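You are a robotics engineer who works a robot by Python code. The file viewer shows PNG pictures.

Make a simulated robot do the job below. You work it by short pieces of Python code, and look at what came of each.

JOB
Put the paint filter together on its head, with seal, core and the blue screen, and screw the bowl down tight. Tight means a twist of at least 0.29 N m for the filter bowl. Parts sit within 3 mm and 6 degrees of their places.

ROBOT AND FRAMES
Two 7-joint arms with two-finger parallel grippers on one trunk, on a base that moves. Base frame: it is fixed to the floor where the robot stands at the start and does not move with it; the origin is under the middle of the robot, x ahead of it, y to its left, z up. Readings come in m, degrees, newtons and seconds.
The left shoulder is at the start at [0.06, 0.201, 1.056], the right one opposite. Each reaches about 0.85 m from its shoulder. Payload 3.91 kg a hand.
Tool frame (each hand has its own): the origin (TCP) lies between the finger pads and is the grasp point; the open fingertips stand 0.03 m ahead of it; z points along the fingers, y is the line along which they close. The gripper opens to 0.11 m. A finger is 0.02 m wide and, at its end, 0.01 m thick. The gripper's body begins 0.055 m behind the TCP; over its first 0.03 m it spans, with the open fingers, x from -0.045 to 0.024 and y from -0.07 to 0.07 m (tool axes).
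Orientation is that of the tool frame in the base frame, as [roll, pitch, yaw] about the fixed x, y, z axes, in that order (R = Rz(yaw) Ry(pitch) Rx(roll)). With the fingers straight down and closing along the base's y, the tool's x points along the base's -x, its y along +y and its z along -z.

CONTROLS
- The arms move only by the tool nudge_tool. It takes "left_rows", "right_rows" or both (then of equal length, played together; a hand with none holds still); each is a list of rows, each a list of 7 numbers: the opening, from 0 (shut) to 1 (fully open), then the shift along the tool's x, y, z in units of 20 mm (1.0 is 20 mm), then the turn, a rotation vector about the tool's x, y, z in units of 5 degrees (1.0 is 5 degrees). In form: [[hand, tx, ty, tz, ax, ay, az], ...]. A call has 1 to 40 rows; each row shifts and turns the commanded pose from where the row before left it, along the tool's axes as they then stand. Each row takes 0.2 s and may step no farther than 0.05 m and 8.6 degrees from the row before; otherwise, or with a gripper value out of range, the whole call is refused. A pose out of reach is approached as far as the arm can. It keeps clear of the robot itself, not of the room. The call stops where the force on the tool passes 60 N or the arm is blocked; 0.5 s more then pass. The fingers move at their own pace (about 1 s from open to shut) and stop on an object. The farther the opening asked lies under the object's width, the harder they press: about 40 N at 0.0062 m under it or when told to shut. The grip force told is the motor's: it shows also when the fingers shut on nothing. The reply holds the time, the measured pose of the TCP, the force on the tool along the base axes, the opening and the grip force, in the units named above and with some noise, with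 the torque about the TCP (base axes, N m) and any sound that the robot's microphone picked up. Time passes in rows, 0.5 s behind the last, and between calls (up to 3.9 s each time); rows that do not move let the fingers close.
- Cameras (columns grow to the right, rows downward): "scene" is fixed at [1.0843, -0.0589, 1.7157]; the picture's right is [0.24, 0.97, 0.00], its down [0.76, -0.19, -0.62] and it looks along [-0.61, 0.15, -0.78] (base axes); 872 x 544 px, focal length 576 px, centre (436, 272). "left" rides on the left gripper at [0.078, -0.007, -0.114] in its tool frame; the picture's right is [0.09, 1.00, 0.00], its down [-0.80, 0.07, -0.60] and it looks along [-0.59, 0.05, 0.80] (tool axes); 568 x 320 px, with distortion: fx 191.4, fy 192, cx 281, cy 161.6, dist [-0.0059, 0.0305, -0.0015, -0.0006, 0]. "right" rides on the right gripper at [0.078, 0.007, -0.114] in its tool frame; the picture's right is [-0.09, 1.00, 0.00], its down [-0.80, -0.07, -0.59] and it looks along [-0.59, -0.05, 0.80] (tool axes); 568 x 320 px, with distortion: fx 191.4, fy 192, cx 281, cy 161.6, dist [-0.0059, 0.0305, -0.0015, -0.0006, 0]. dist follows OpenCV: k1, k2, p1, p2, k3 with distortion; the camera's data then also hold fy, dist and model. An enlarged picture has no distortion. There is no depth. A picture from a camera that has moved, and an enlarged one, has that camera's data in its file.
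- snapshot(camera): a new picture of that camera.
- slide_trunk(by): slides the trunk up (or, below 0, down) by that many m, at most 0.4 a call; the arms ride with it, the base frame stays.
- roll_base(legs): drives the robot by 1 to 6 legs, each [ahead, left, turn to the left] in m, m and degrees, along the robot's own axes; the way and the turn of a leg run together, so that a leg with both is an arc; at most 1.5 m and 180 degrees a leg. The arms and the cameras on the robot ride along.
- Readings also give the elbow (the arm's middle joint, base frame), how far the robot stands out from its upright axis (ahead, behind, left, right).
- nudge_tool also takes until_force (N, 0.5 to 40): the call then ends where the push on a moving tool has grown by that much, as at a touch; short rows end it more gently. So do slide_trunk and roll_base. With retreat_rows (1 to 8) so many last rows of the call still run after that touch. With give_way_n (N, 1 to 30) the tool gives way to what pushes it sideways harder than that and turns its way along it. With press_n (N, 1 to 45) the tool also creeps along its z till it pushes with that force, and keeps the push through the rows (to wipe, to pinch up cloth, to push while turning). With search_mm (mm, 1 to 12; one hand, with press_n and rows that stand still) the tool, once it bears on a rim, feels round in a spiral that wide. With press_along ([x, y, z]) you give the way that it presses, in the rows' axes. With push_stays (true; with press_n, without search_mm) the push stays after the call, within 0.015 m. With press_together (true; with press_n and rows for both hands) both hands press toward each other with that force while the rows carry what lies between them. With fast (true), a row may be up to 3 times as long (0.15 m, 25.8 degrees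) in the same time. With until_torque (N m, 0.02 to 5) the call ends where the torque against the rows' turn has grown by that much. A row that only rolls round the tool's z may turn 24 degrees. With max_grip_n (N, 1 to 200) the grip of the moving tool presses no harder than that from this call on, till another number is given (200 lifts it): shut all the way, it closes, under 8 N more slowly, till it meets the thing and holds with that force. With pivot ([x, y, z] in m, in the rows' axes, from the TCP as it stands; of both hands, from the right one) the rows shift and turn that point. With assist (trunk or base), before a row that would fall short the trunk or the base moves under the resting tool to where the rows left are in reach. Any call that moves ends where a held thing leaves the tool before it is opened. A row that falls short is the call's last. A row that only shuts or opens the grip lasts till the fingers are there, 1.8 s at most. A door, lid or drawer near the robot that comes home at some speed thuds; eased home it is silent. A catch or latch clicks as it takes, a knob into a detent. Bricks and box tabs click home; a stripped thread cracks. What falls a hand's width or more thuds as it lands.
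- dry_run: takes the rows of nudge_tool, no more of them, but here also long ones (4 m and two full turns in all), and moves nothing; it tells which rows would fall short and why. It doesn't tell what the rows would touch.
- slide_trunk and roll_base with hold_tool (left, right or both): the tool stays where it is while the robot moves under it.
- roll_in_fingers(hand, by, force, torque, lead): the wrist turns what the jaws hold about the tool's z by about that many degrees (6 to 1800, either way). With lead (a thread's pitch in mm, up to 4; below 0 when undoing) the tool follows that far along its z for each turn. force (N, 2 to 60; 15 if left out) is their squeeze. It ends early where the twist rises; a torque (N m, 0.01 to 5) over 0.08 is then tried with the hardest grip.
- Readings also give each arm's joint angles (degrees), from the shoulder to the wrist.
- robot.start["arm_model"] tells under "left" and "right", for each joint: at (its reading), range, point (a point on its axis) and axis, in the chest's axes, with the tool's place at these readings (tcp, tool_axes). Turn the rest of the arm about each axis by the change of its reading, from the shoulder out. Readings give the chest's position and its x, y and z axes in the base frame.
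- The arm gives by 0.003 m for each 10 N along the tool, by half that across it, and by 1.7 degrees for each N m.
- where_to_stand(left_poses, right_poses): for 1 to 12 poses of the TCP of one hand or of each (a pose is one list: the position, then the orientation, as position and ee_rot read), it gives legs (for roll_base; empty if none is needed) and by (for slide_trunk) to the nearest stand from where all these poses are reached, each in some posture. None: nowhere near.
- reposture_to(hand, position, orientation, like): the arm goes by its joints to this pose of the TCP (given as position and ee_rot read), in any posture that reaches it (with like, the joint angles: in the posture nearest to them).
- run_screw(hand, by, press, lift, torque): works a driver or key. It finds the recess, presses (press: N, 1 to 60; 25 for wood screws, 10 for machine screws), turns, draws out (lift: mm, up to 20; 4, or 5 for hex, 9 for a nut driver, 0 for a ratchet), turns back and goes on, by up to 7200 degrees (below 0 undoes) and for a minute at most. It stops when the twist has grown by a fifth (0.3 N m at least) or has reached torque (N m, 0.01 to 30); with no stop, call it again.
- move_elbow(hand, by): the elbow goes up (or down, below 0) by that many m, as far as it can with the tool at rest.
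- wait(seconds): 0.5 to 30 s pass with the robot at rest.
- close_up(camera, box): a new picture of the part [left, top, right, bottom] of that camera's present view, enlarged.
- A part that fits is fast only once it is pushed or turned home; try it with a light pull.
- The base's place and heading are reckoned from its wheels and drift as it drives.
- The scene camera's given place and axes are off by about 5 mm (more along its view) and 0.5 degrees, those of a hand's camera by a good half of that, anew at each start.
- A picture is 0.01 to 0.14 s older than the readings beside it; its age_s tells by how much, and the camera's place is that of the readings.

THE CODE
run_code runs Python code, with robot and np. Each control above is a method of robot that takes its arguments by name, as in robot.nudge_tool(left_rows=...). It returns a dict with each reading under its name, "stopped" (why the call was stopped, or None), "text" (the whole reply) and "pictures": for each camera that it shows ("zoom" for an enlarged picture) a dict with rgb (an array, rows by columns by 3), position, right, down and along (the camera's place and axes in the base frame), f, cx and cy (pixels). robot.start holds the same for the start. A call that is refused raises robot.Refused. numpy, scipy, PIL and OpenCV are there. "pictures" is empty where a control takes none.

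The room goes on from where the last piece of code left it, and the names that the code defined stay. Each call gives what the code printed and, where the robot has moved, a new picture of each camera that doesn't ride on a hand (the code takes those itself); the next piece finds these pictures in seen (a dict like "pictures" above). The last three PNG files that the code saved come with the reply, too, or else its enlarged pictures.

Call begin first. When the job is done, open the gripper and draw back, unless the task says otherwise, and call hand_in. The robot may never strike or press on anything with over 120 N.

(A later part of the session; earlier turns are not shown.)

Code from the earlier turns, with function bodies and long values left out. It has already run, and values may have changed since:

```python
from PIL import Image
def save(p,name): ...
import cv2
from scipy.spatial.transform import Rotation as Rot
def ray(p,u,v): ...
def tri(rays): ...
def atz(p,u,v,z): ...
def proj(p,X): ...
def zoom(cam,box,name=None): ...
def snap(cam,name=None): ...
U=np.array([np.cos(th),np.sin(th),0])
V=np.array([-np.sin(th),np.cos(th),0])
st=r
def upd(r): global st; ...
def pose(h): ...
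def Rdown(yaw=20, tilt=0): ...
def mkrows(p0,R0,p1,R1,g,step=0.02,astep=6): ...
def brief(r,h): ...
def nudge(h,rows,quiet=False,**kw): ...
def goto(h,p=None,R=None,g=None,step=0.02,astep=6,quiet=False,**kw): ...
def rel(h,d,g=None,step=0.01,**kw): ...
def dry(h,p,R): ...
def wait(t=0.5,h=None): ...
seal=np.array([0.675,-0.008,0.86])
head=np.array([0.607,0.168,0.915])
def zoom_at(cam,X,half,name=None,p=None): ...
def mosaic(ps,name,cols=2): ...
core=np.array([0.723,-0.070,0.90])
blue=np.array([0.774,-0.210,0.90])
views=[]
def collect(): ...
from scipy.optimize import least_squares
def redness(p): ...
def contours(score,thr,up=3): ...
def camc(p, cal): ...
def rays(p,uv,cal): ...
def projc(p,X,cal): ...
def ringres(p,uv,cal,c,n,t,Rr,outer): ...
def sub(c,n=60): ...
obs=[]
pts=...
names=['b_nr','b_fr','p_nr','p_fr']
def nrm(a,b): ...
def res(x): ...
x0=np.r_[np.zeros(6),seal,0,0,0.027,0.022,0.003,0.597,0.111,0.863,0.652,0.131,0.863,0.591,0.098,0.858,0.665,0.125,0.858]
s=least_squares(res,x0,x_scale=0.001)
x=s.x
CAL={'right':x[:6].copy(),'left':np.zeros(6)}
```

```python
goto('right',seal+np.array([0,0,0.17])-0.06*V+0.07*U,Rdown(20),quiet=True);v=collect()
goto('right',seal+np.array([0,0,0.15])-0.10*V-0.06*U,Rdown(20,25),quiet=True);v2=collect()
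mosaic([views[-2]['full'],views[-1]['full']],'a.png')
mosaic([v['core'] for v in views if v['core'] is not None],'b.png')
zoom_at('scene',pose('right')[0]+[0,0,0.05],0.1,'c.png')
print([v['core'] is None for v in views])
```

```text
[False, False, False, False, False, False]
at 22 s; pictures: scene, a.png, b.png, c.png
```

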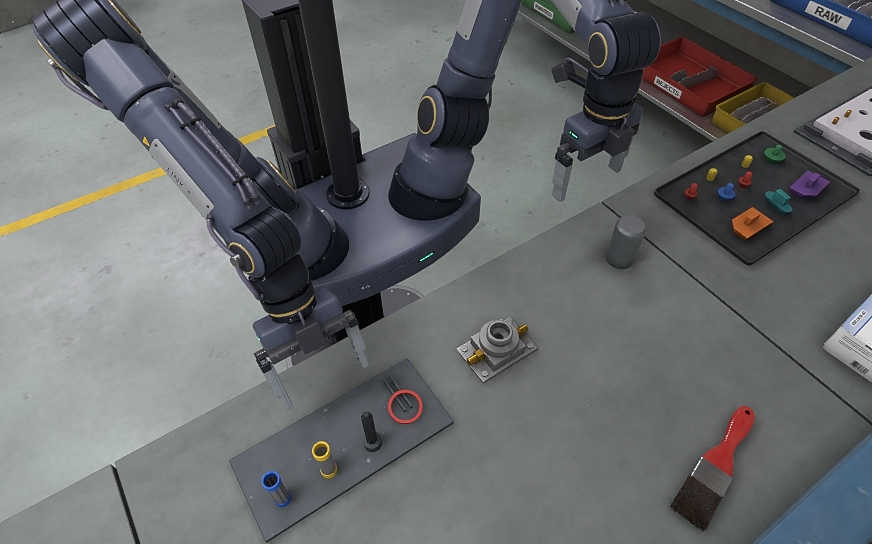

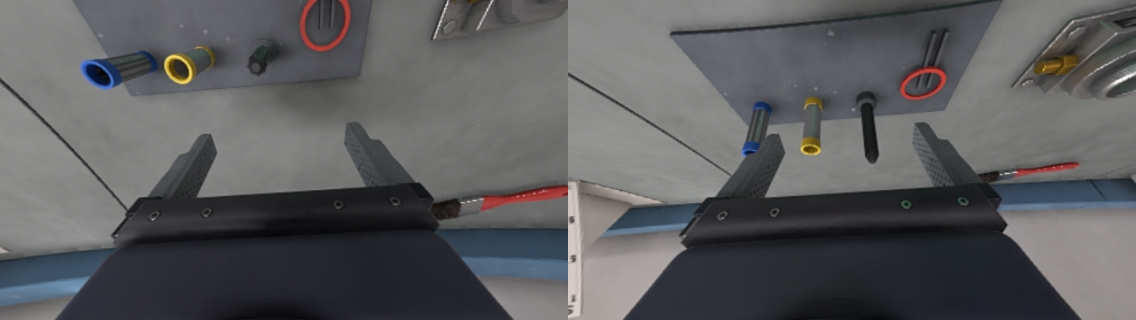

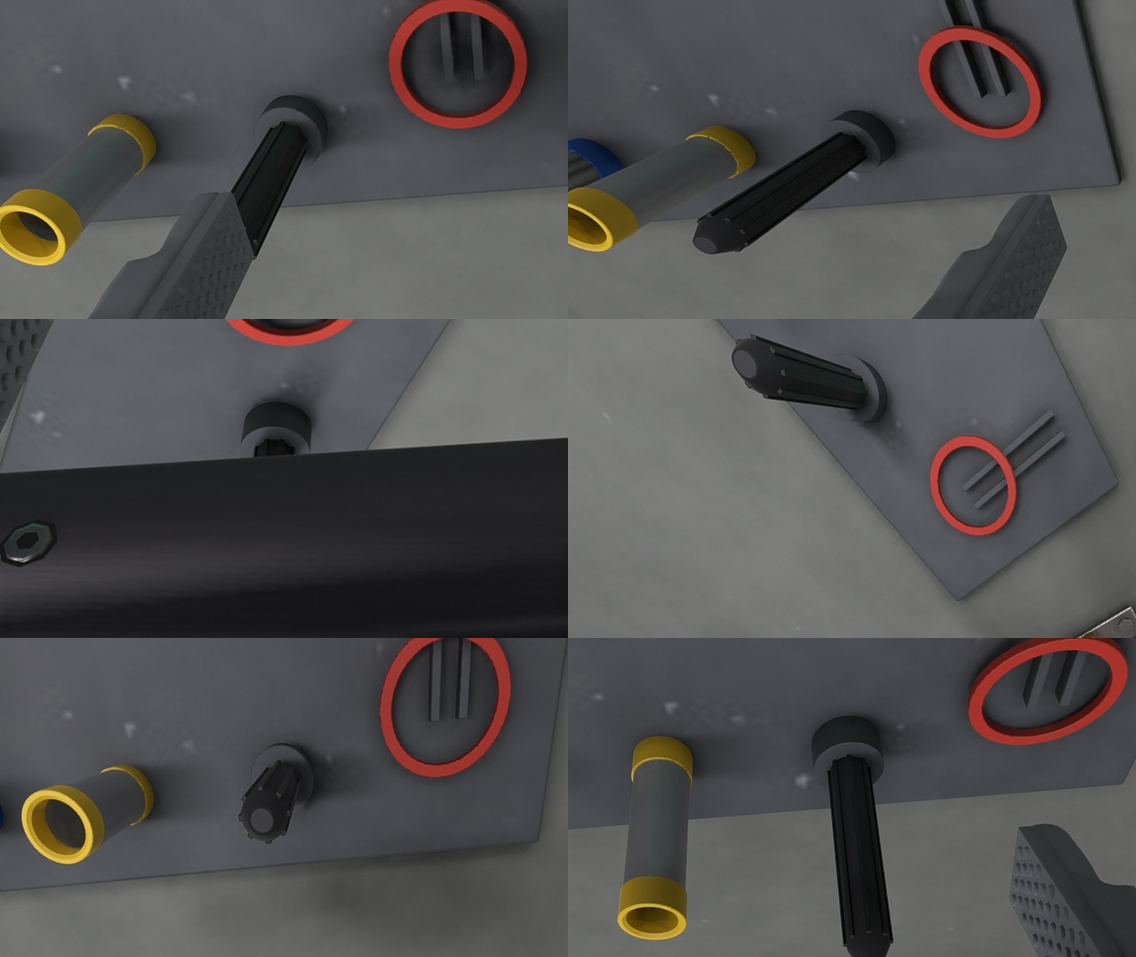

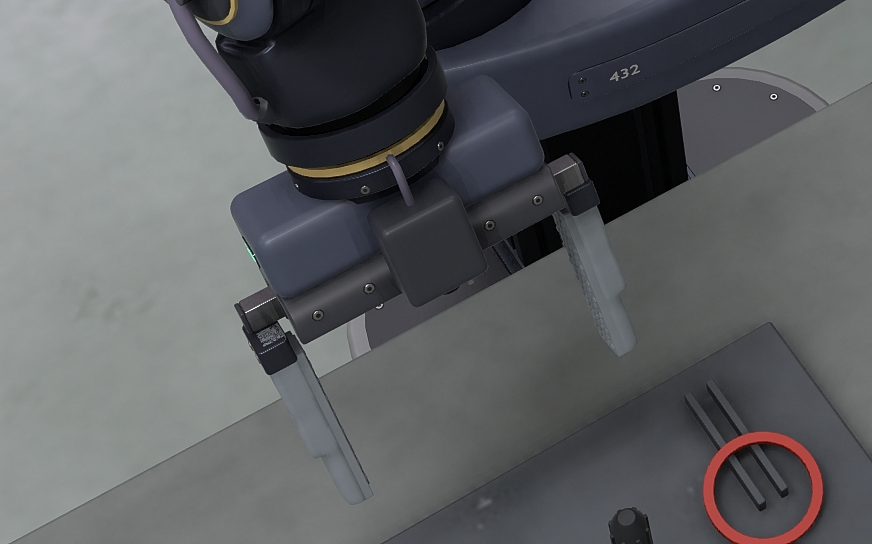

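```python
for v in views[4:]:
    cs=contours(redness(v['seal']),0.33)
    print(len(cs[0]),len(cs[1]),cs[0].min(0),cs[0].max(0))
cs=contours(redness(views[5]['seal']),0.33);obs.append((views[5]['seal'],sub(cs[0]),sub(cs[1])))
P={ 'b_nr':[(views[k]['head'],uv) for k,uv in pts['b_nr'].items()],
    'b_fr':[(views[k]['head'],uv) for k,uv in pts['b_fr'].items()],
    'p_nr':[(views[k]['head'],uv) for k,uv in pts['p_nr'].items()],
    'p_fr':[(views[k]['head'],uv) for k,uv in pts['p_fr'].items()],
    'coretip':[(views[1]['core'],(706-568,243)),(views[3]['core'],(746-568,364-319)),(views[4]['core'],(262,821-638))],
    'spot':[(views[0]['core'],(124,82)),(views[1]['core'],(713-568,100)),(views[4]['core'],(129,729-638)),(views[5]['core'],(670-568,707-638)),(views[2]['core'],(38,416-319))],
    'matcorner':[(views[1]['core'],(1119-568,183)),(views[3]['core'],(958-568,599-319)),(views[4]['core'],(538,841-638)),(views[5]['core'],(1121-568,782-638))],
    'yeltop':[(views[0]['core'],(33,236)),(views[4]['core'],(58,826-638)),(views[5]['core'],(652-568,921-638))]}
names=list(P)
def trip(L,cal): return tri([(lambda o,d:(o,d[0]))(*rays(p,uv,cal)) for p,uv in L])
def res(x):
    cal=x[:6];c=x[6:9];n=nrm(*x[9:11]);Ro,Ri,t=x[11:14];out=[]
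    for p,co,ci in obs:
        out+= [ringres(p,co,cal,c,n,t,Ro,True)/0.0003/4,ringres(p,ci,cal,c,n,t,Ri,False)/0.0003/4]
    for i,nm in enumerate(names):
        X=x[14+3*i:17+3*i]
        for p,uv in P[nm]:
            o,d=rays(p,uv,cal);out.append(np.cross(X-o,d[0])/0.0005)
    out+=[cal[:3]/0.003,cal[3:]/0.006]
    return np.concatenate(out)
x0=np.r_[x[:14],np.concatenate([trip(P[n],x[:6])[0] for n in names])]
s=least_squares(res,x0,x_scale=0.001);x=s.x
print('cal',x[:3],np.degrees(x[3:6]),'cost',s.cost)
print('seal',x[6:9],'tilt',np.degrees(x[9:11]),x[11:14])
for n in names: print(n,trip(P[n],x[:6]))
print('sd',np.sqrt(np.diag(np.linalg.inv(s.jac.T@s.jac)))[:14])
CAL['right']=x[:6].copy()
mosaic([v['seal'] for v in views[4:]]+[v['blue'] for v in (views[0],views[4],views[5])],'a.png')
```

```text
1805 1434 [190.3333  -0.3333] [383. 231.]
1555 1151 [187. 120.] [398.3333 273.    ]
cal [0.019  0.009  0.0128] [ 1.32   -3.2223 -0.0649] cost 6855.772804808324
seal [ 0.6726 -0.0108  0.8702] tilt [5.3242 4.3669] [0.0274 0.0225 0.0037]
b_nr (array([0.589 , 0.1128, 0.8554]), [0.0013, 0.0005, 0.0008])
b_fr (array([0.6434, 0.1332, 0.8595]), [0.0018, 0.0008, 0.0003, 0.0017])
p_nr (array([0.5832, 0.1001, 0.8502]), [0.0012, 0.0004, 0.0008])
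p_fr (array([0.657 , 0.1276, 0.8567]), [0.0019, 0.001, 0.0006, 0.0012])
coretip (array([ 0.7101, -0.0721,  0.9693]), [0.0019, 0.0038, 0.0025])
spot (array([ 0.6924, -0.1338,  0.8838]), [0.0117, 0.0157, 0.0196, 0.0086, 0.0479])
matcorner (array([0.7128, 0.058 , 0.8627]), [0.0014, 0.0011, 0.0012, 0.0011])
yeltop (array([ 0.7363, -0.1396,  0.9455]), [0.0006, 0.0006, 0.0004])
sd [0.0006 0.0006 0.0007 0.0019 0.0022 0.0012 0.0002 0.0001 0.0005 0.0067
 0.0053 0.0001 0.0001 0.0003]
at 22 s; pictures: a.png
```

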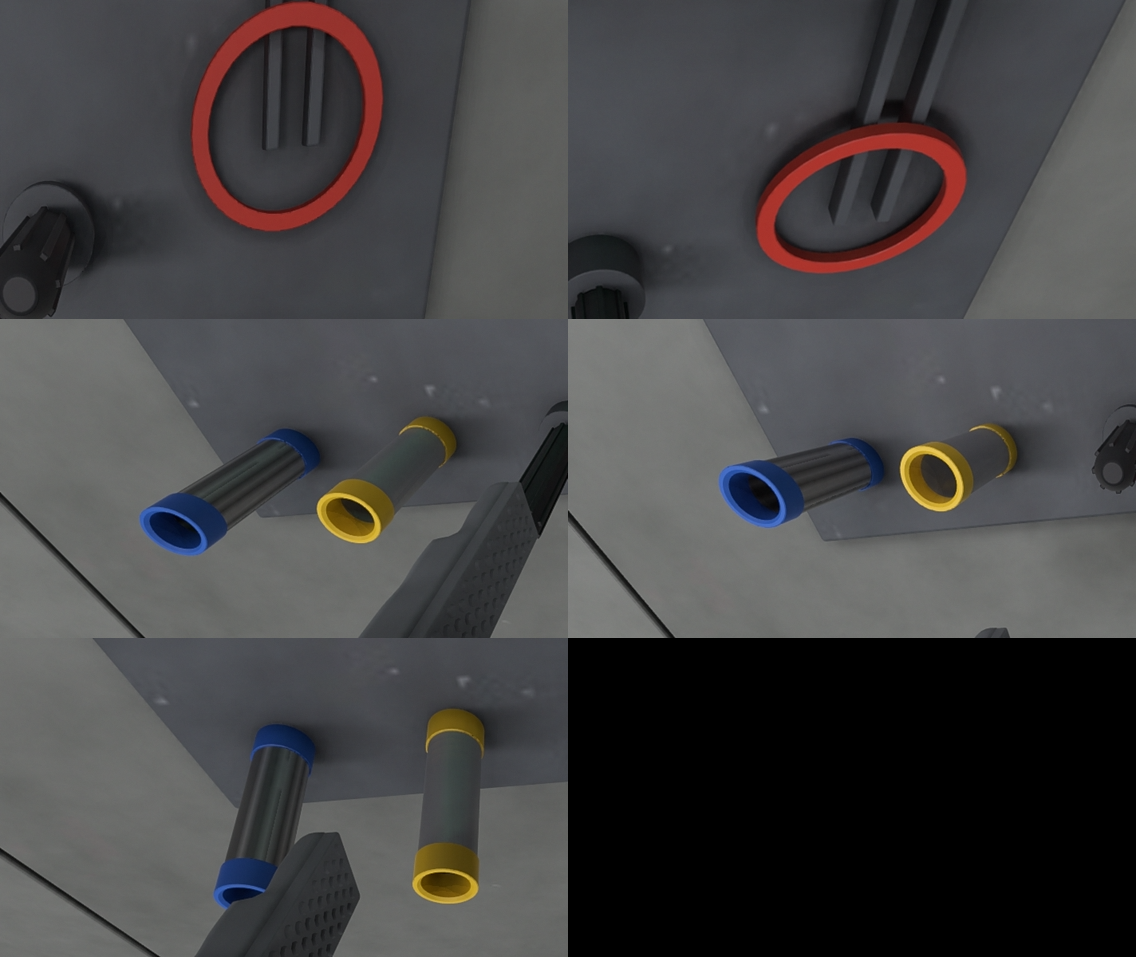

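```python
P['spot']=P['spot'][:4]
P['yeltop']+=[(views[0]['blue'],(349,519-319)),(views[4]['blue'],(932-568,478-319)),(views[5]['blue'],(446,886-638))]
P['bluetop']=[(views[0]['blue'],(174,531-319)),(views[4]['blue'],(752-568,495-319))]
names=list(P)
x0=np.r_[np.zeros(6),x[6:14],np.concatenate([trip(P[n],np.zeros(6))[0] for n in names])]
s=least_squares(res,x0,x_scale=0.001);x=s.x
print('cal',x[:3],np.degrees(x[3:6]),'cost',s.cost)
print('seal',x[6:9],'tilt',np.degrees(x[9:11]),x[11:14])
for n in names: print(n,trip(P[n],x[:6]))
print('sd',np.sqrt(np.diag(np.linalg.inv(s.jac.T@s.jac)))[:14])
CAL['right']=x[:6].copy()
print(np.std(res(x)[:600].reshape(10,60),axis=1)*1.2)
```

```text
cal [ 0.0005  0.0029 -0.0023] [-0.0732  0.3198  0.3995] cost 32.60522700017087
seal [ 0.6735 -0.0094  0.8788] tilt [9.7115 2.1903] [0.0274 0.0225 0.0038]
b_nr (array([0.5909, 0.1126, 0.8725]), [0.0002, 0.0005, 0.0003])
b_fr (array([0.6451, 0.1321, 0.8718]), [0.0004, 0.0003, 0.0004, 0.0006])
p_nr (array([0.5848, 0.1005, 0.8671]), [0.0002, 0.0002, 0.0001])
p_fr (array([0.6583, 0.1265, 0.8683]), [0.0005, 0.0003, 0.0003, 0.0002])
coretip (array([ 0.7188, -0.0703,  0.9741]), [0.0004, 0.0004, 0.0008])
spot (array([ 0.717 , -0.1412,  0.8723]), [0.0007, 0.0006, 0.0004, 0.0003])
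matcorner (array([0.7137, 0.0594, 0.8702]), [0.0003, 0.0013, 0.0014, 0.0002])
yeltop (array([ 0.7436, -0.1409,  0.9508]), [0.0011, 0.0001, 0.0002, 0.0004, 0.0002, 0.0003])
bluetop (array([ 0.7691, -0.2131,  0.9498]), [0.0002, 0.0002])
sd [0.0007 0.0006 0.0007 0.002  0.0025 0.0011 0.0001 0.0001 0.0005 0.007
 0.0055 0.0001 0.0001 0.0003]
[0.3397 0.2278 0.2111 0.2855 0.2226 0.2885 0.1831 0.2771 0.1358 0.1535]
at 22 s; pictures: none, as the robot has not moved
```

```python
seal=x[6:9].copy();core_tip=trip(P['coretip'],x[:6])[0];blue_top=trip(P['bluetop'],x[:6])[0]
Rs=Rdown(20,-10);n=-Rs[:,2];print(n)
goto('right',seal+n*0.16,Rs,g=0.64,quiet=True)
goto('right',seal+n*0.065,Rs,step=0.01,until_force=6)
wait(0.5,'right')
p=snap('right','a.png')
Z=zoom_at('right',seal+n*0.015,0.045,'b.png',p=p)
zoom_at('scene',seal+n*0.05,0.09,'c.png')
```

```text
[0.1632 0.0594 0.9848]
right p [ 0.6844 -0.006   0.941 ] rot [-179.9, -10.0, -160.1] F [-0.9, -0.5, 0.4] M [-0.02, -0.03, -0.03] open 0.0698 gf 0.0 stop None
    ["right joints allow a turn about the tool's z of: [210.0, -220.0]"]
right p [ 0.6842 -0.0058  0.9414] rot [-180.0, -9.9, -160.1] F [0.5, 1.2, 0.0] M [0.03, -0.02, -0.02] open 0.0698 gf 0.1 stop None
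at 28 s; pictures: scene, a.png, b.png, c.png
```

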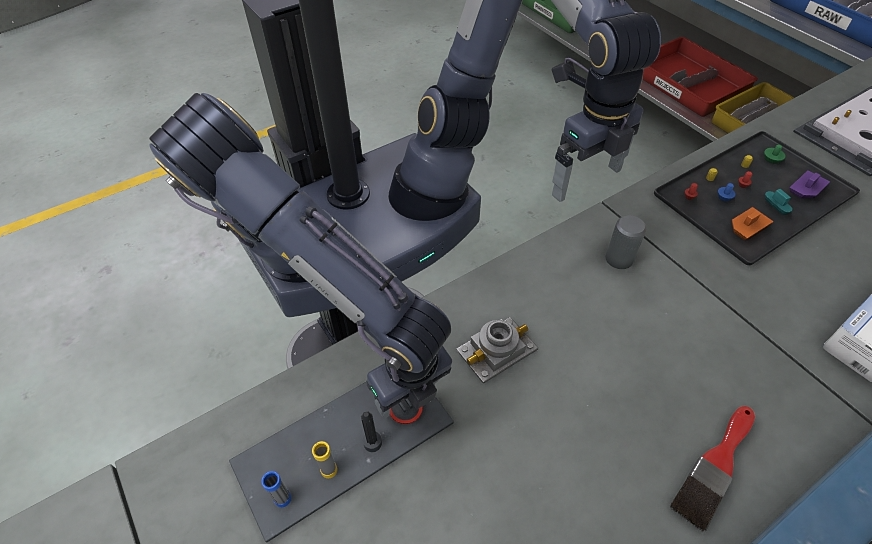

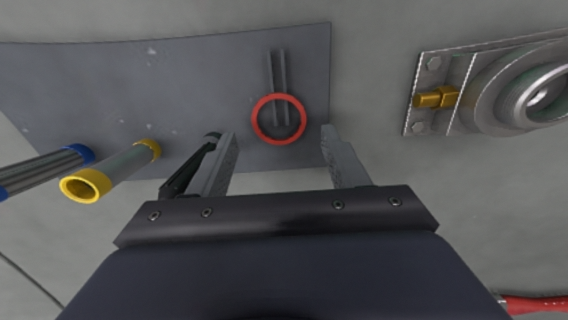

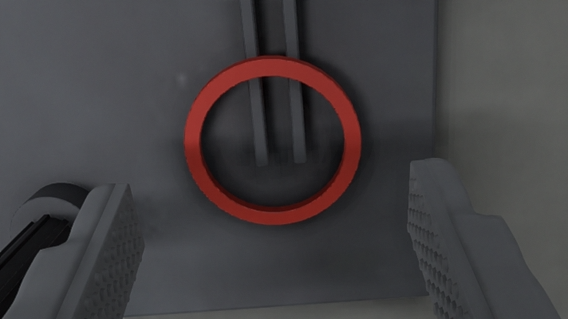

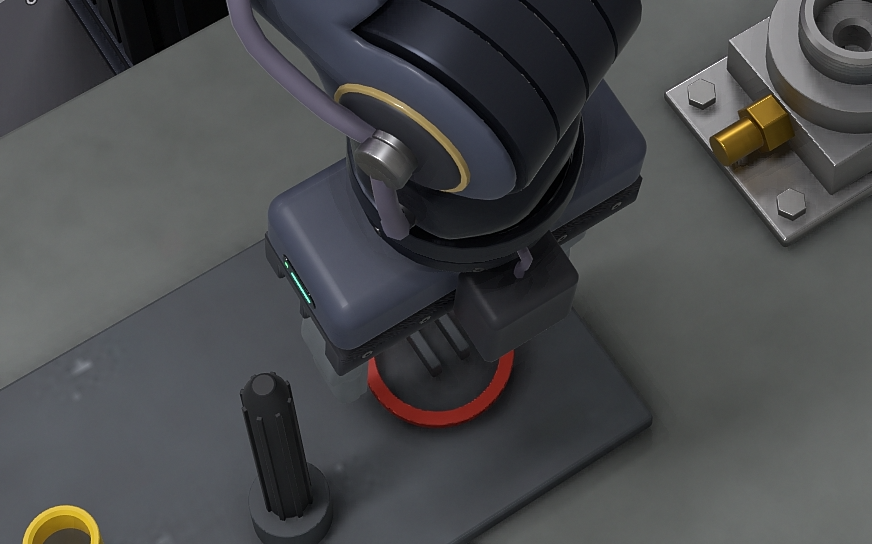

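```python
def overlay(p,cal,curves,name,scale=2):
    im=cv2.resize(np.asarray(p['rgb']).astype(np.uint8),None,fx=scale,fy=scale,interpolation=cv2.INTER_CUBIC).copy()
    for X in curves:
        uv=(projc(p,X,cal)+0.5)*scale-0.5
        for q in uv: cv2.circle(im,(int(round(q[0])),int(round(q[1]))),1,(0,255,0),-1)
    if name: Image.fromarray(im).save(name)
    return im
def circ(c,r,n=(0,0,1),N=48):
    n=np.asarray(n,float);a=np.cross(n,[0,1,0]);a/=np.linalg.norm(a);b=np.cross(n,a);t=np.linspace(0,2*np.pi,N,endpoint=False)
    return np.asarray(c)+r*(np.cos(t)[:,None]*a+np.sin(t)[:,None]*b)
def fitring(plist,x0,cals,Ro=0.0274,Ri=0.0225,t=0.0038):
    O=[]
    for p in plist:
        cs=contours(redness(p),0.33);O.append((p,sub(cs[0]),sub(cs[1])))
    def f(y):
        nn=nrm(*y[3:5]);out=[]
        for (p,co,ci),cal in zip(O,cals): out+=[ringres(p,co,cal,y[:3],nn,t,Ro,True),ringres(p,ci,cal,y[:3],nn,t,Ri,False)]
        return np.concatenate(out)*1000
    s=least_squares(f,x0,x_scale=0.001);return s.x,np.std(s.fun)
print(fitring([Z],np.r_[seal,0.16,0.06],[CAL['right']]))
tp,tR=Z['tool'];w=st['right_opening']/2
F=[tp+np.array([[xx,sg*w,0.03] for xx in np.linspace(-0.01,0.01,9)])@tR.T for sg in (1,-1)]
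overlay(Z,CAL['right'],F+[circ(seal+n*0.0019,0.0274,n)],'a.png')
print('core tip in tool frame at grasp',Rs.T@(core_tip-(seal+n*0.027)))
```

```text
(array([ 0.6755, -0.0106,  0.878 ,  0.1712,  0.0546]), np.float64(0.16726252885141127))
core tip in tool frame at grasp [-0.0048 -0.0727 -0.0706]
at 28 s; pictures: a.png
```

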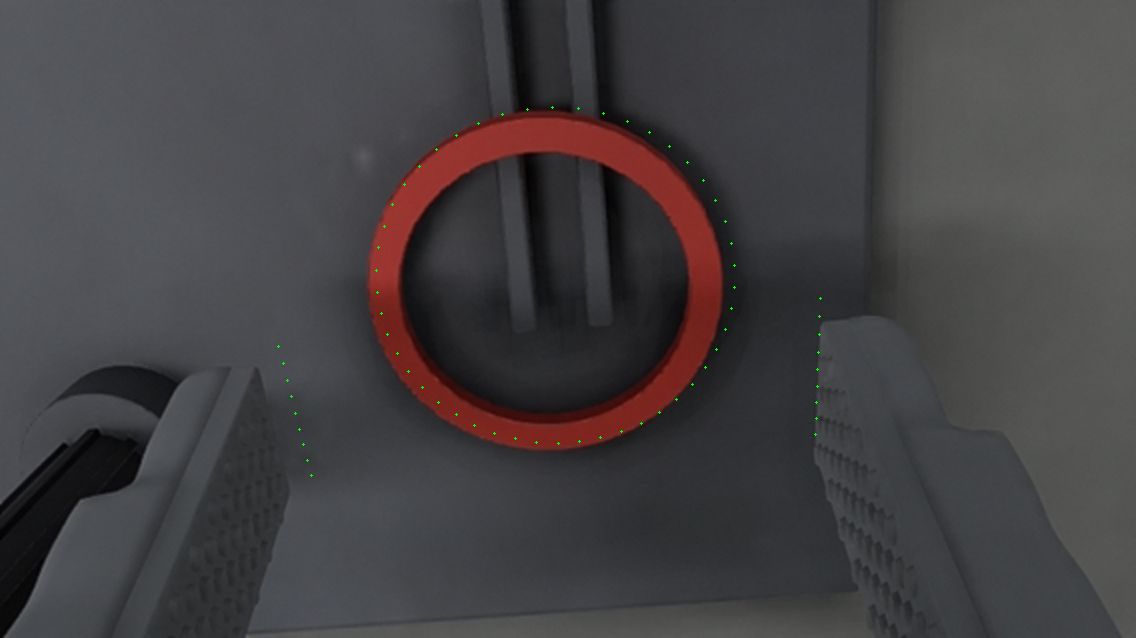

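```python
r=nudge('right',[[0.64,0,0,0.25,0,0,0]]*5,until_force=4)
p=snap('right','a.png')
r=nudge('right',[[0.64,0,0,0.05,0,0,0]]*26,until_force=3)
wait(0.5,'right')
Z=zoom('right',[200,95,360,185],'b.png');Z['tool']=pose('right')
zoom_at('scene',seal+n*0.05,0.09,'c.png')
```

```text
right p [ 0.6811 -0.0073  0.9172] rot [-179.9, -9.9, -160.1] F [-0.1, -0.5, -0.8] M [0.02, 0.03, 0.01] open 0.0698 gf 0.1 stop None
    ["right joints allow a turn about the tool's z of: [210.0, -220.0]"]
right p [ 0.6786 -0.0083  0.8992] rot [-180.0, -9.9, -160.1] F [-0.7, 0.3, 0.2] M [0.03, -0.04, -0.01] open 0.0698 gf 0.0 stop stopped in row 21 (right hand): the force on the tool changed by as much as was asked; the commanded pose now lies on the row's line, as far along as the tool got
    ["right joints allow a turn about the tool's z of: [210.0, -220.0]", "stopped in row 21 (right hand): the force on the tool changed by as much as was asked; the commanded pose now lies on the row's line, as far along as the tool got"]
right p [ 0.6788 -0.0082  0.8992] rot [-180.0, -10.0, -160.1] F [-1.1, 0.1, 0.7] M [-0.04, 0.03, -0.03] open 0.0698 gf 0.1 stop None
at 35 s; pictures: scene, a.png, b.png, c.png
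```

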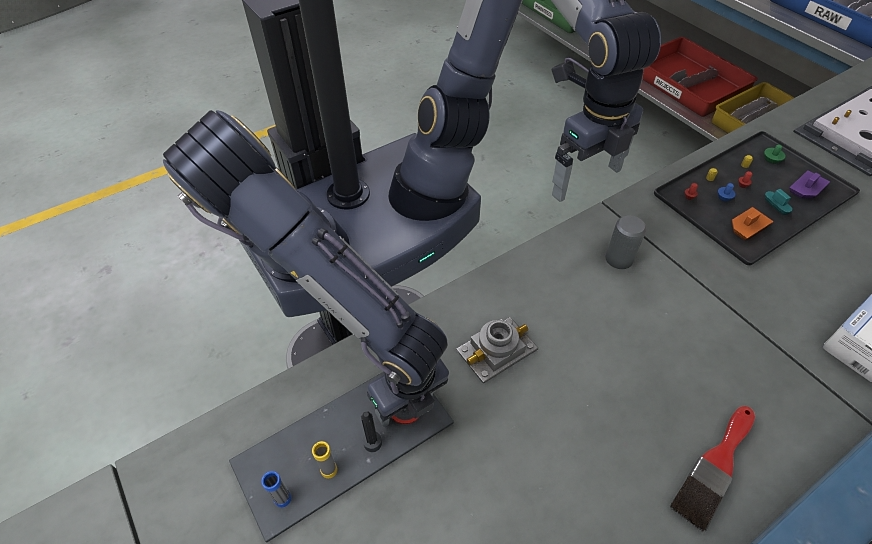

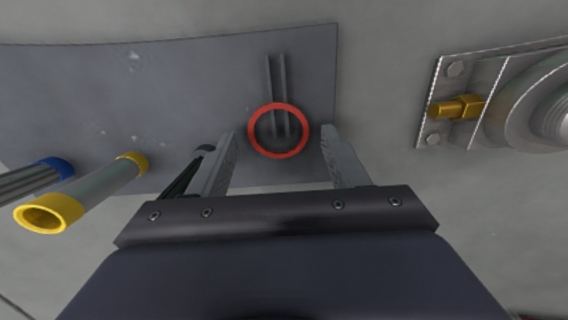

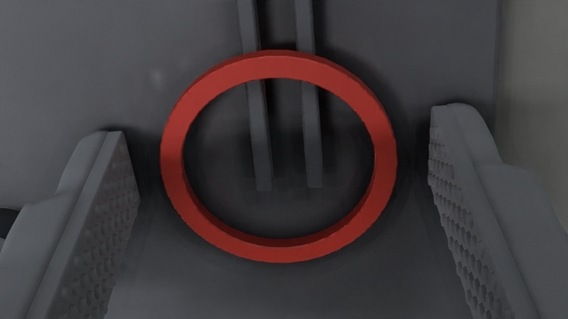

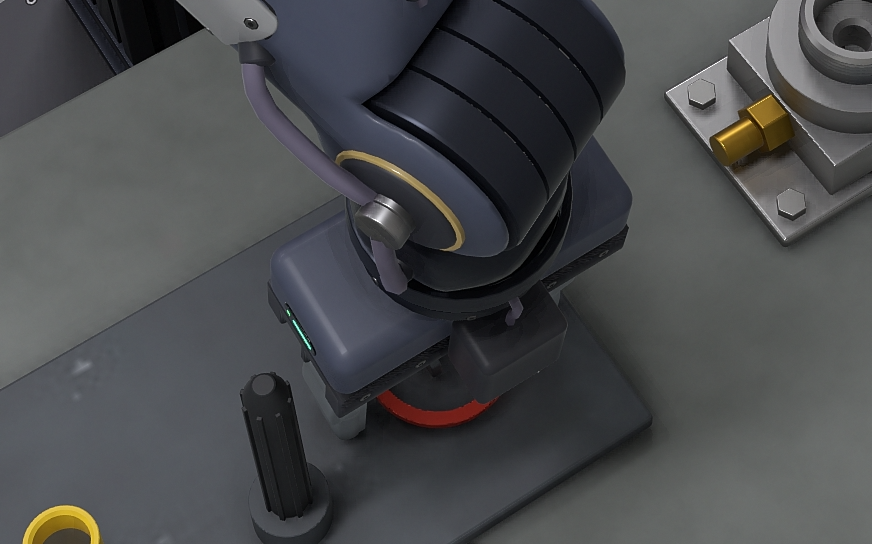

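```python
r=nudge('right',[[0.64,0.05,0,-0.06,0,0,0],[0.64,0,0,0,0,0,0]])
r=nudge('right',[[0.0,0,0,0,0,0,0]]*6,max_grip_n=7)
wait(0.5,'right')
Z=zoom('right',[200,95,360,185],'b.png');Z['tool']=pose('right')
```

```text
right p [ 0.6786 -0.0081  0.9007] rot [-180.0, -9.9, -160.1] F [0.2, 0.4, 0.4] M [0.03, 0.0, 0.0] open 0.0698 gf 0.1 stop None
    ["right joints allow a turn about the tool's z of: [210.0, -220.0]"]
right p [ 0.6785 -0.0084  0.9007] rot [-179.9, -9.9, -160.1] F [-1.1, -0.5, -0.3] M [0.03, 0.0, -0.03] open 0.0544 gf 9.2 stop None
    ["right joints allow a turn about the tool's z of: [210.0, -220.0]"]
right p [ 0.6785 -0.0084  0.9007] rot [-179.9, -9.9, -160.1] F [1.1, 0.4, 0.0] M [0.01, 0.03, 0.06] open 0.0544 gf 9.2 stop None
at 40 s; pictures: scene, b.png
```

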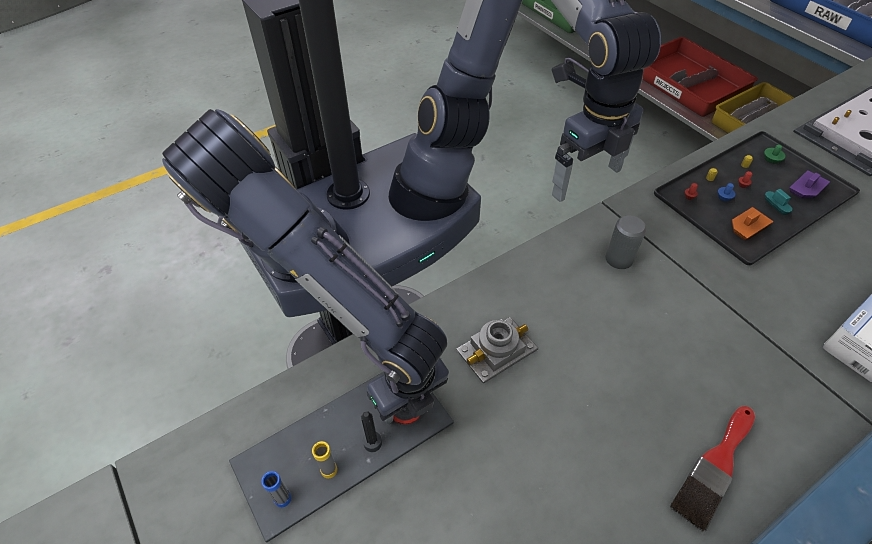

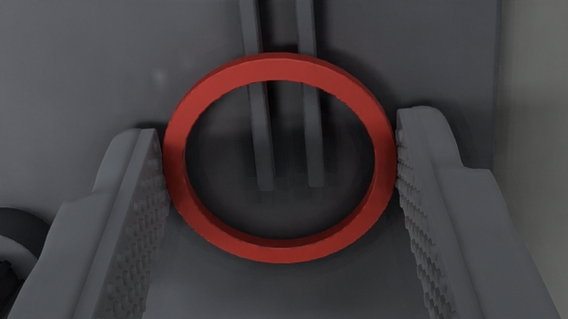

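```python
r=nudge('right',[[0,0,0,-0.1,0,0,0]]*3+[[0,0,0,-0.4,0,0,0]]*4)
Z1=zoom('right',[200,95,360,185]);Z1['tool']=pose('right')
goto('right',pose('right')[0]+[0,0,0.07],Rs,step=0.01,quiet=True)
head=np.array([0.601,0.169,0.920])
goto('right',head+[0,0,0.075],Rdown(20),step=0.015,astep=3)
wait(0.5)
Z=zoom('right',[200,70,360,190]);Z['tool']=pose('right')
mosaic([Z1,Z],'b.png')
zoom('scene',[440,270,560,400],'c.png')
```

```text
right p [ 0.6828 -0.0083  0.9381] rot [-180.0, -9.9, -160.1] F [1.0, 0.1, -0.6] M [0.03, 0.03, 0.05] open 0.0544 gf 9.5 stop None
    ["right joints allow a turn about the tool's z of: [210.0, -220.0]"]
right p [0.601  0.1701 0.9972] rot [179.8, 0.1, -160.1] F [-0.1, 0.2, 0.2] M [0.0, -0.04, -0.02] open 0.0544 gf 9.4 stop None
    ["right joints allow a turn about the tool's z of: [180.0, -250.0]"]
at 47 s; pictures: scene, b.png, c.png
```

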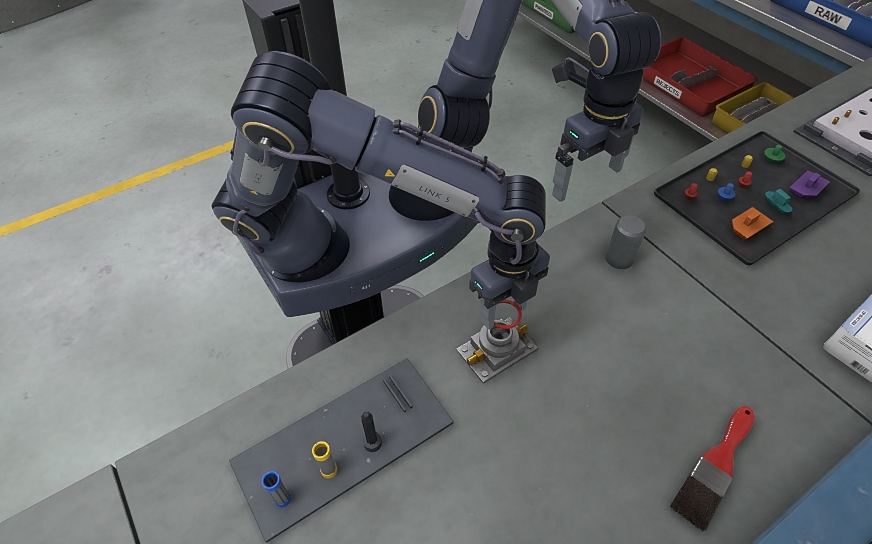

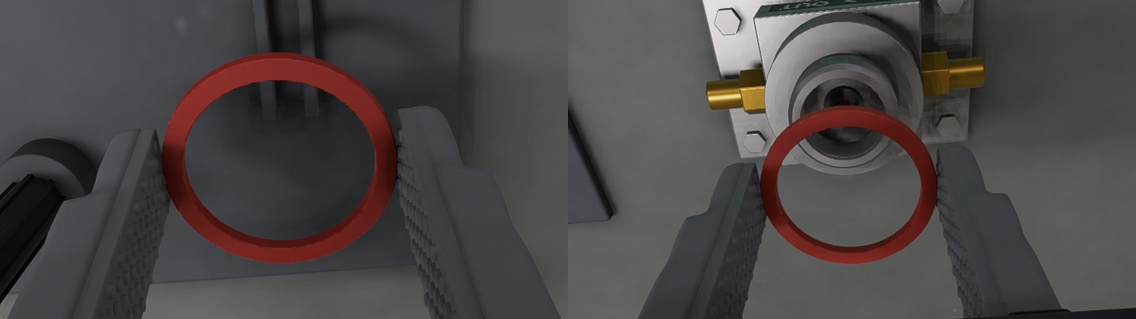

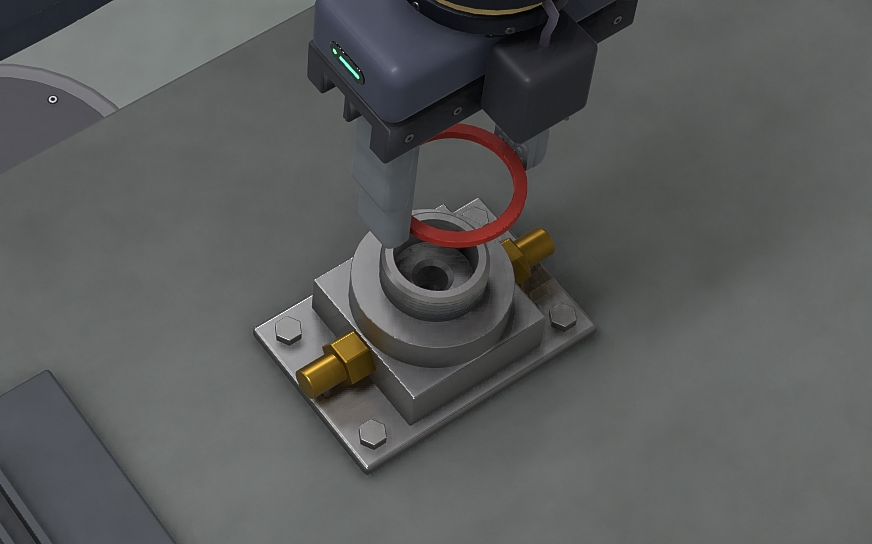

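```python
RL=Rdown(-70,35);PL=head+0.15*V+[0,0,0.07]
dry('left',PL+[0,0,0.1],RL)
dry('left',PL,RL)
```

```text
every row is in reach
every row is in reach
at 47 s; pictures: scene
```

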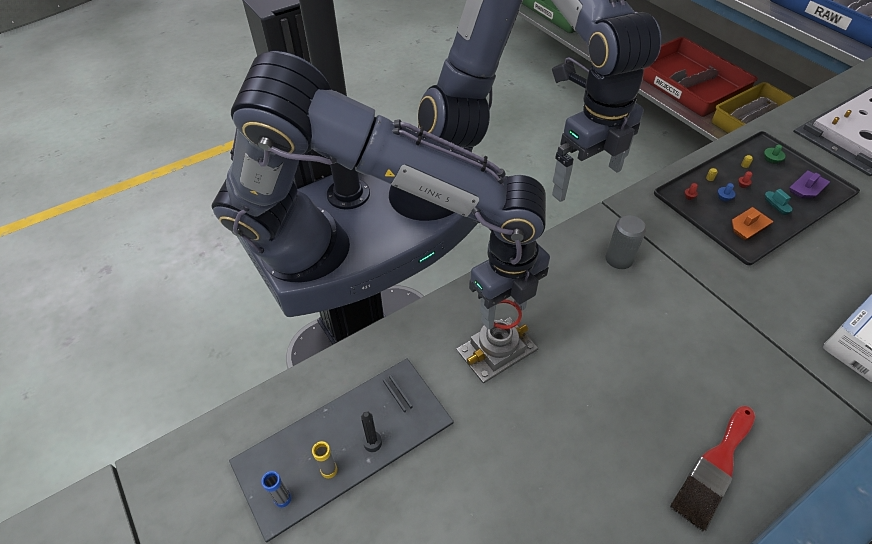

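```python
goto('left',PL+[0,0,0.12]+0.03*V,RL,until_force=10)
goto('left',PL,RL,until_force=8)
wait(0.5)
p=snap('left','a.png')
ZL=zoom_at('left',head+[0,0,0.015],0.045,'b.png',p=p)
```

```text
left p [0.5403 0.3382 1.1109] rot [180.0, 35.2, 110.3] F [-1.1, 0.1, 0.3] M [-0.06, 0.0, 0.02] open 0.1101 gf 0.1 stop None
    ["left joints allow a turn about the tool's z of: [70.0, -280.0]"]
left p [0.5489 0.3089 0.9884] rot [179.8, 34.9, 109.6] F [-0.5, 1.1, 1.0] M [0.01, 0.01, 0.0] open 0.1101 gf 0.0 stop None
    ["left joints allow a turn about the tool's z of: [130.0, -320.0]"]
at 57 s; pictures: scene, a.png, b.png
```

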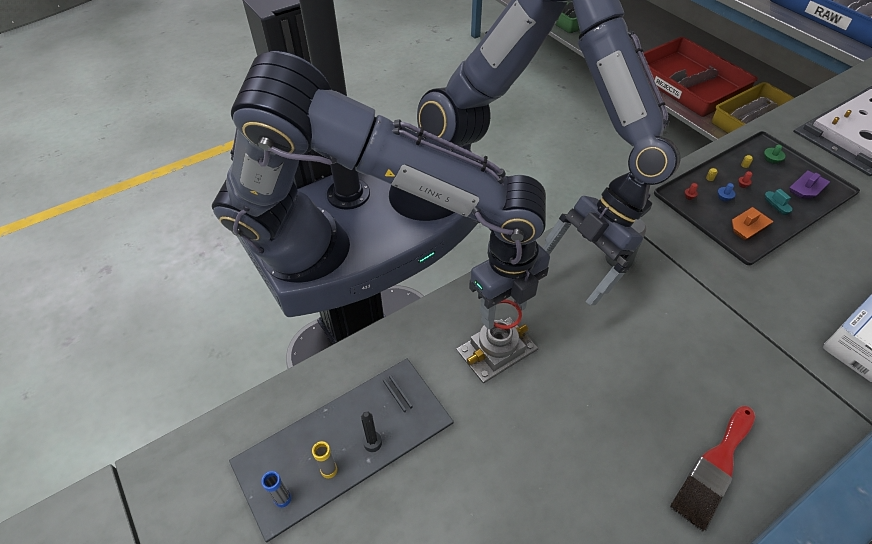

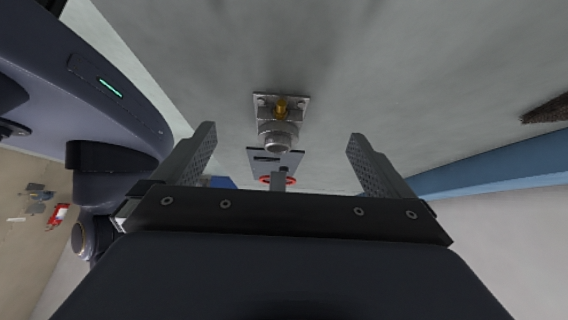

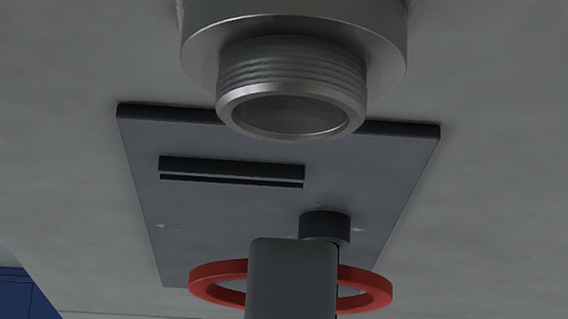

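```python
rel('right',[0,0,-0.04],until_force=3)
def look3(X,half=0.04,hr=None):
    wait(0.5)
    a=zoom_at('right',X,hr or half);b=zoom_at('left',X,half*0.75);c=zoom_at('scene',X,half)
    return a,b,c
A,B,C=look3(head)
def up2(p,s=2): return cv2.resize(np.asarray(p['rgb']).astype(np.uint8),None,fx=s,fy=s,interpolation=cv2.INTER_CUBIC)
Image.fromarray(up2(A)).save('a.png');Image.fromarray(up2(B)).save('b.png');save(C,'c.png')
```

```text
right p [0.6016 0.1709 0.9553] rot [179.8, 0.1, -160.1] F [0.0, -0.2, -0.1] M [0.04, 0.0, 0.01] open 0.0544 gf 8.9 stop None
    ["right joints allow a turn about the tool's z of: [180.0, -250.0]"]
at 60 s; pictures: scene, a.png, b.png, c.png
```

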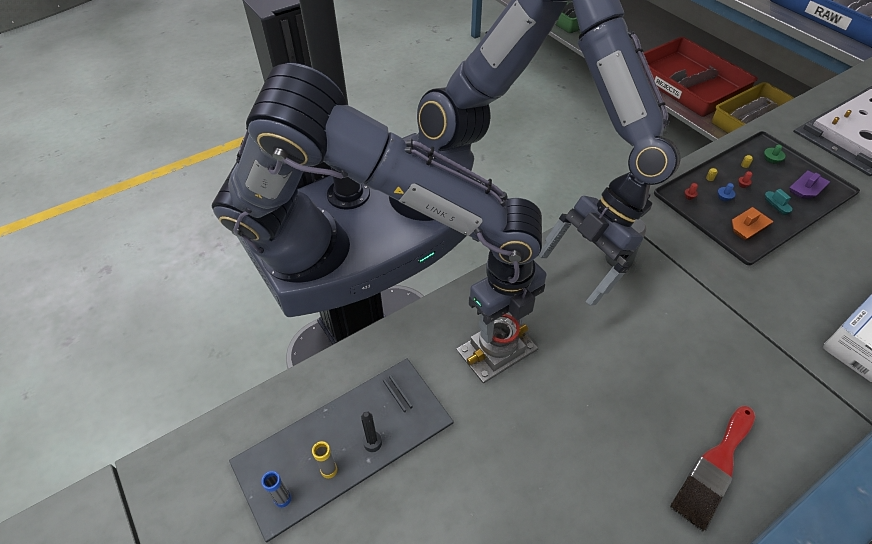

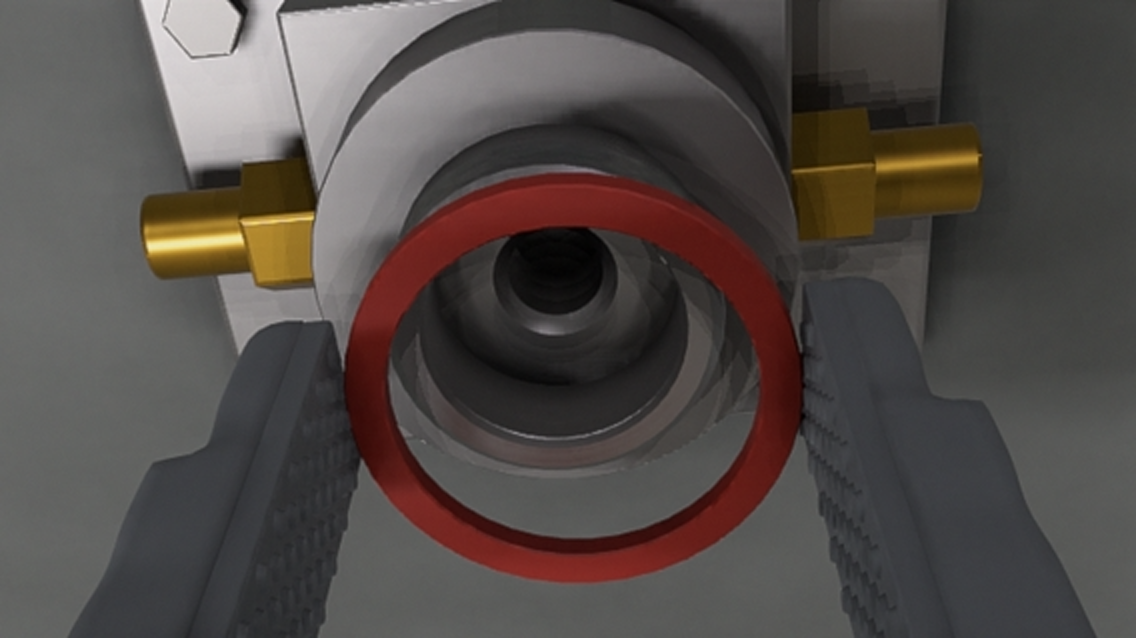

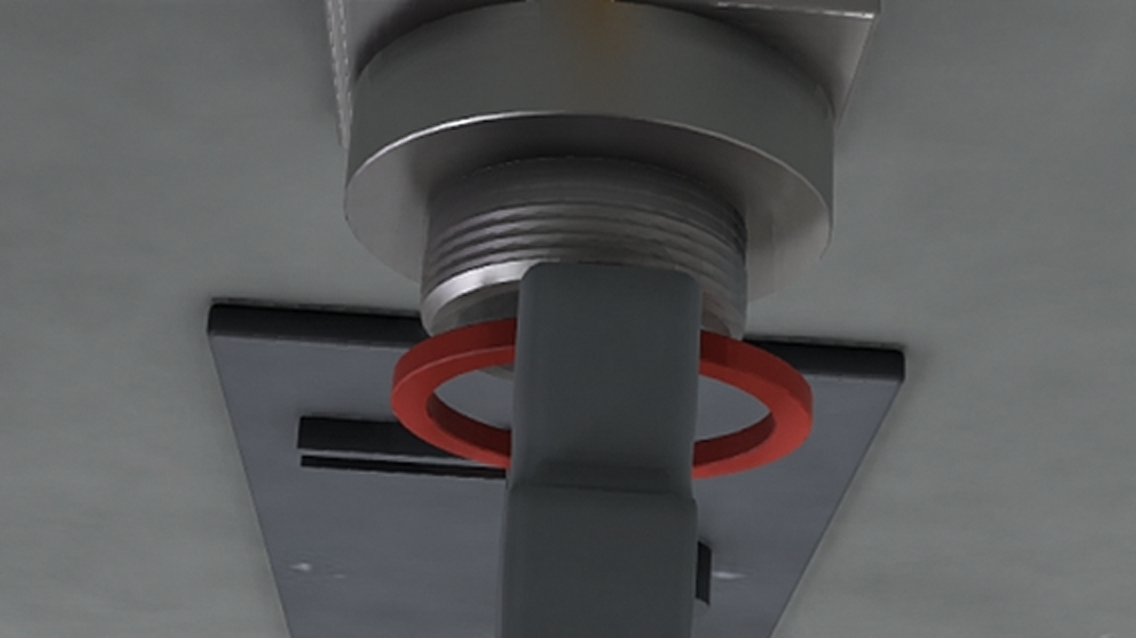

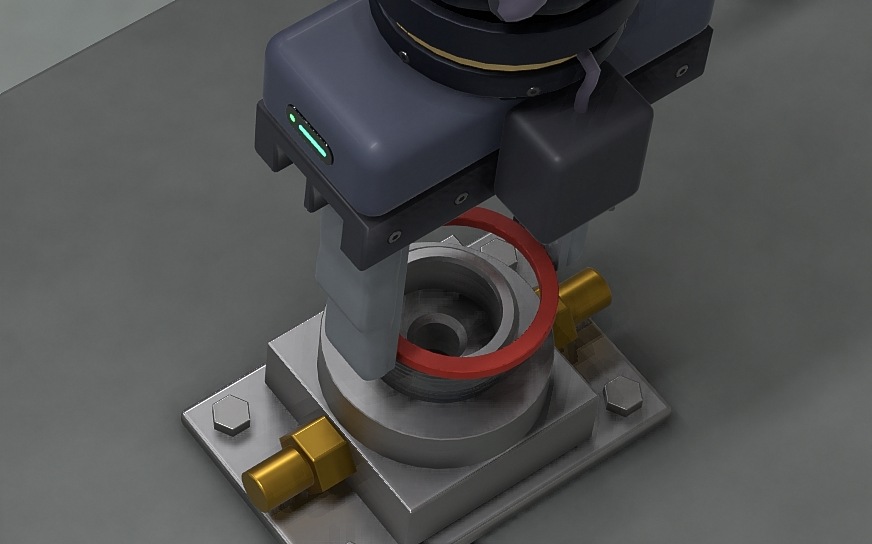

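```python
rel('right',-0.0028*U-0.0023*V+[0,0,-0.005],step=0.003)
A,B,C=look3(head)
Image.fromarray(up2(A)).save('a.png');Image.fromarray(up2(B)).save('b.png');save(C,'c.png')
```

```text
right p [0.5996 0.1669 0.9512] rot [179.8, 0.1, -160.1] F [0.4, 0.7, 0.2] M [-0.01, -0.01, 0.05] open 0.0544 gf 9.2 stop None
    ["right joints allow a turn about the tool's z of: [180.0, -250.0]"]
at 61 s; pictures: scene, a.png, b.png, c.png
```

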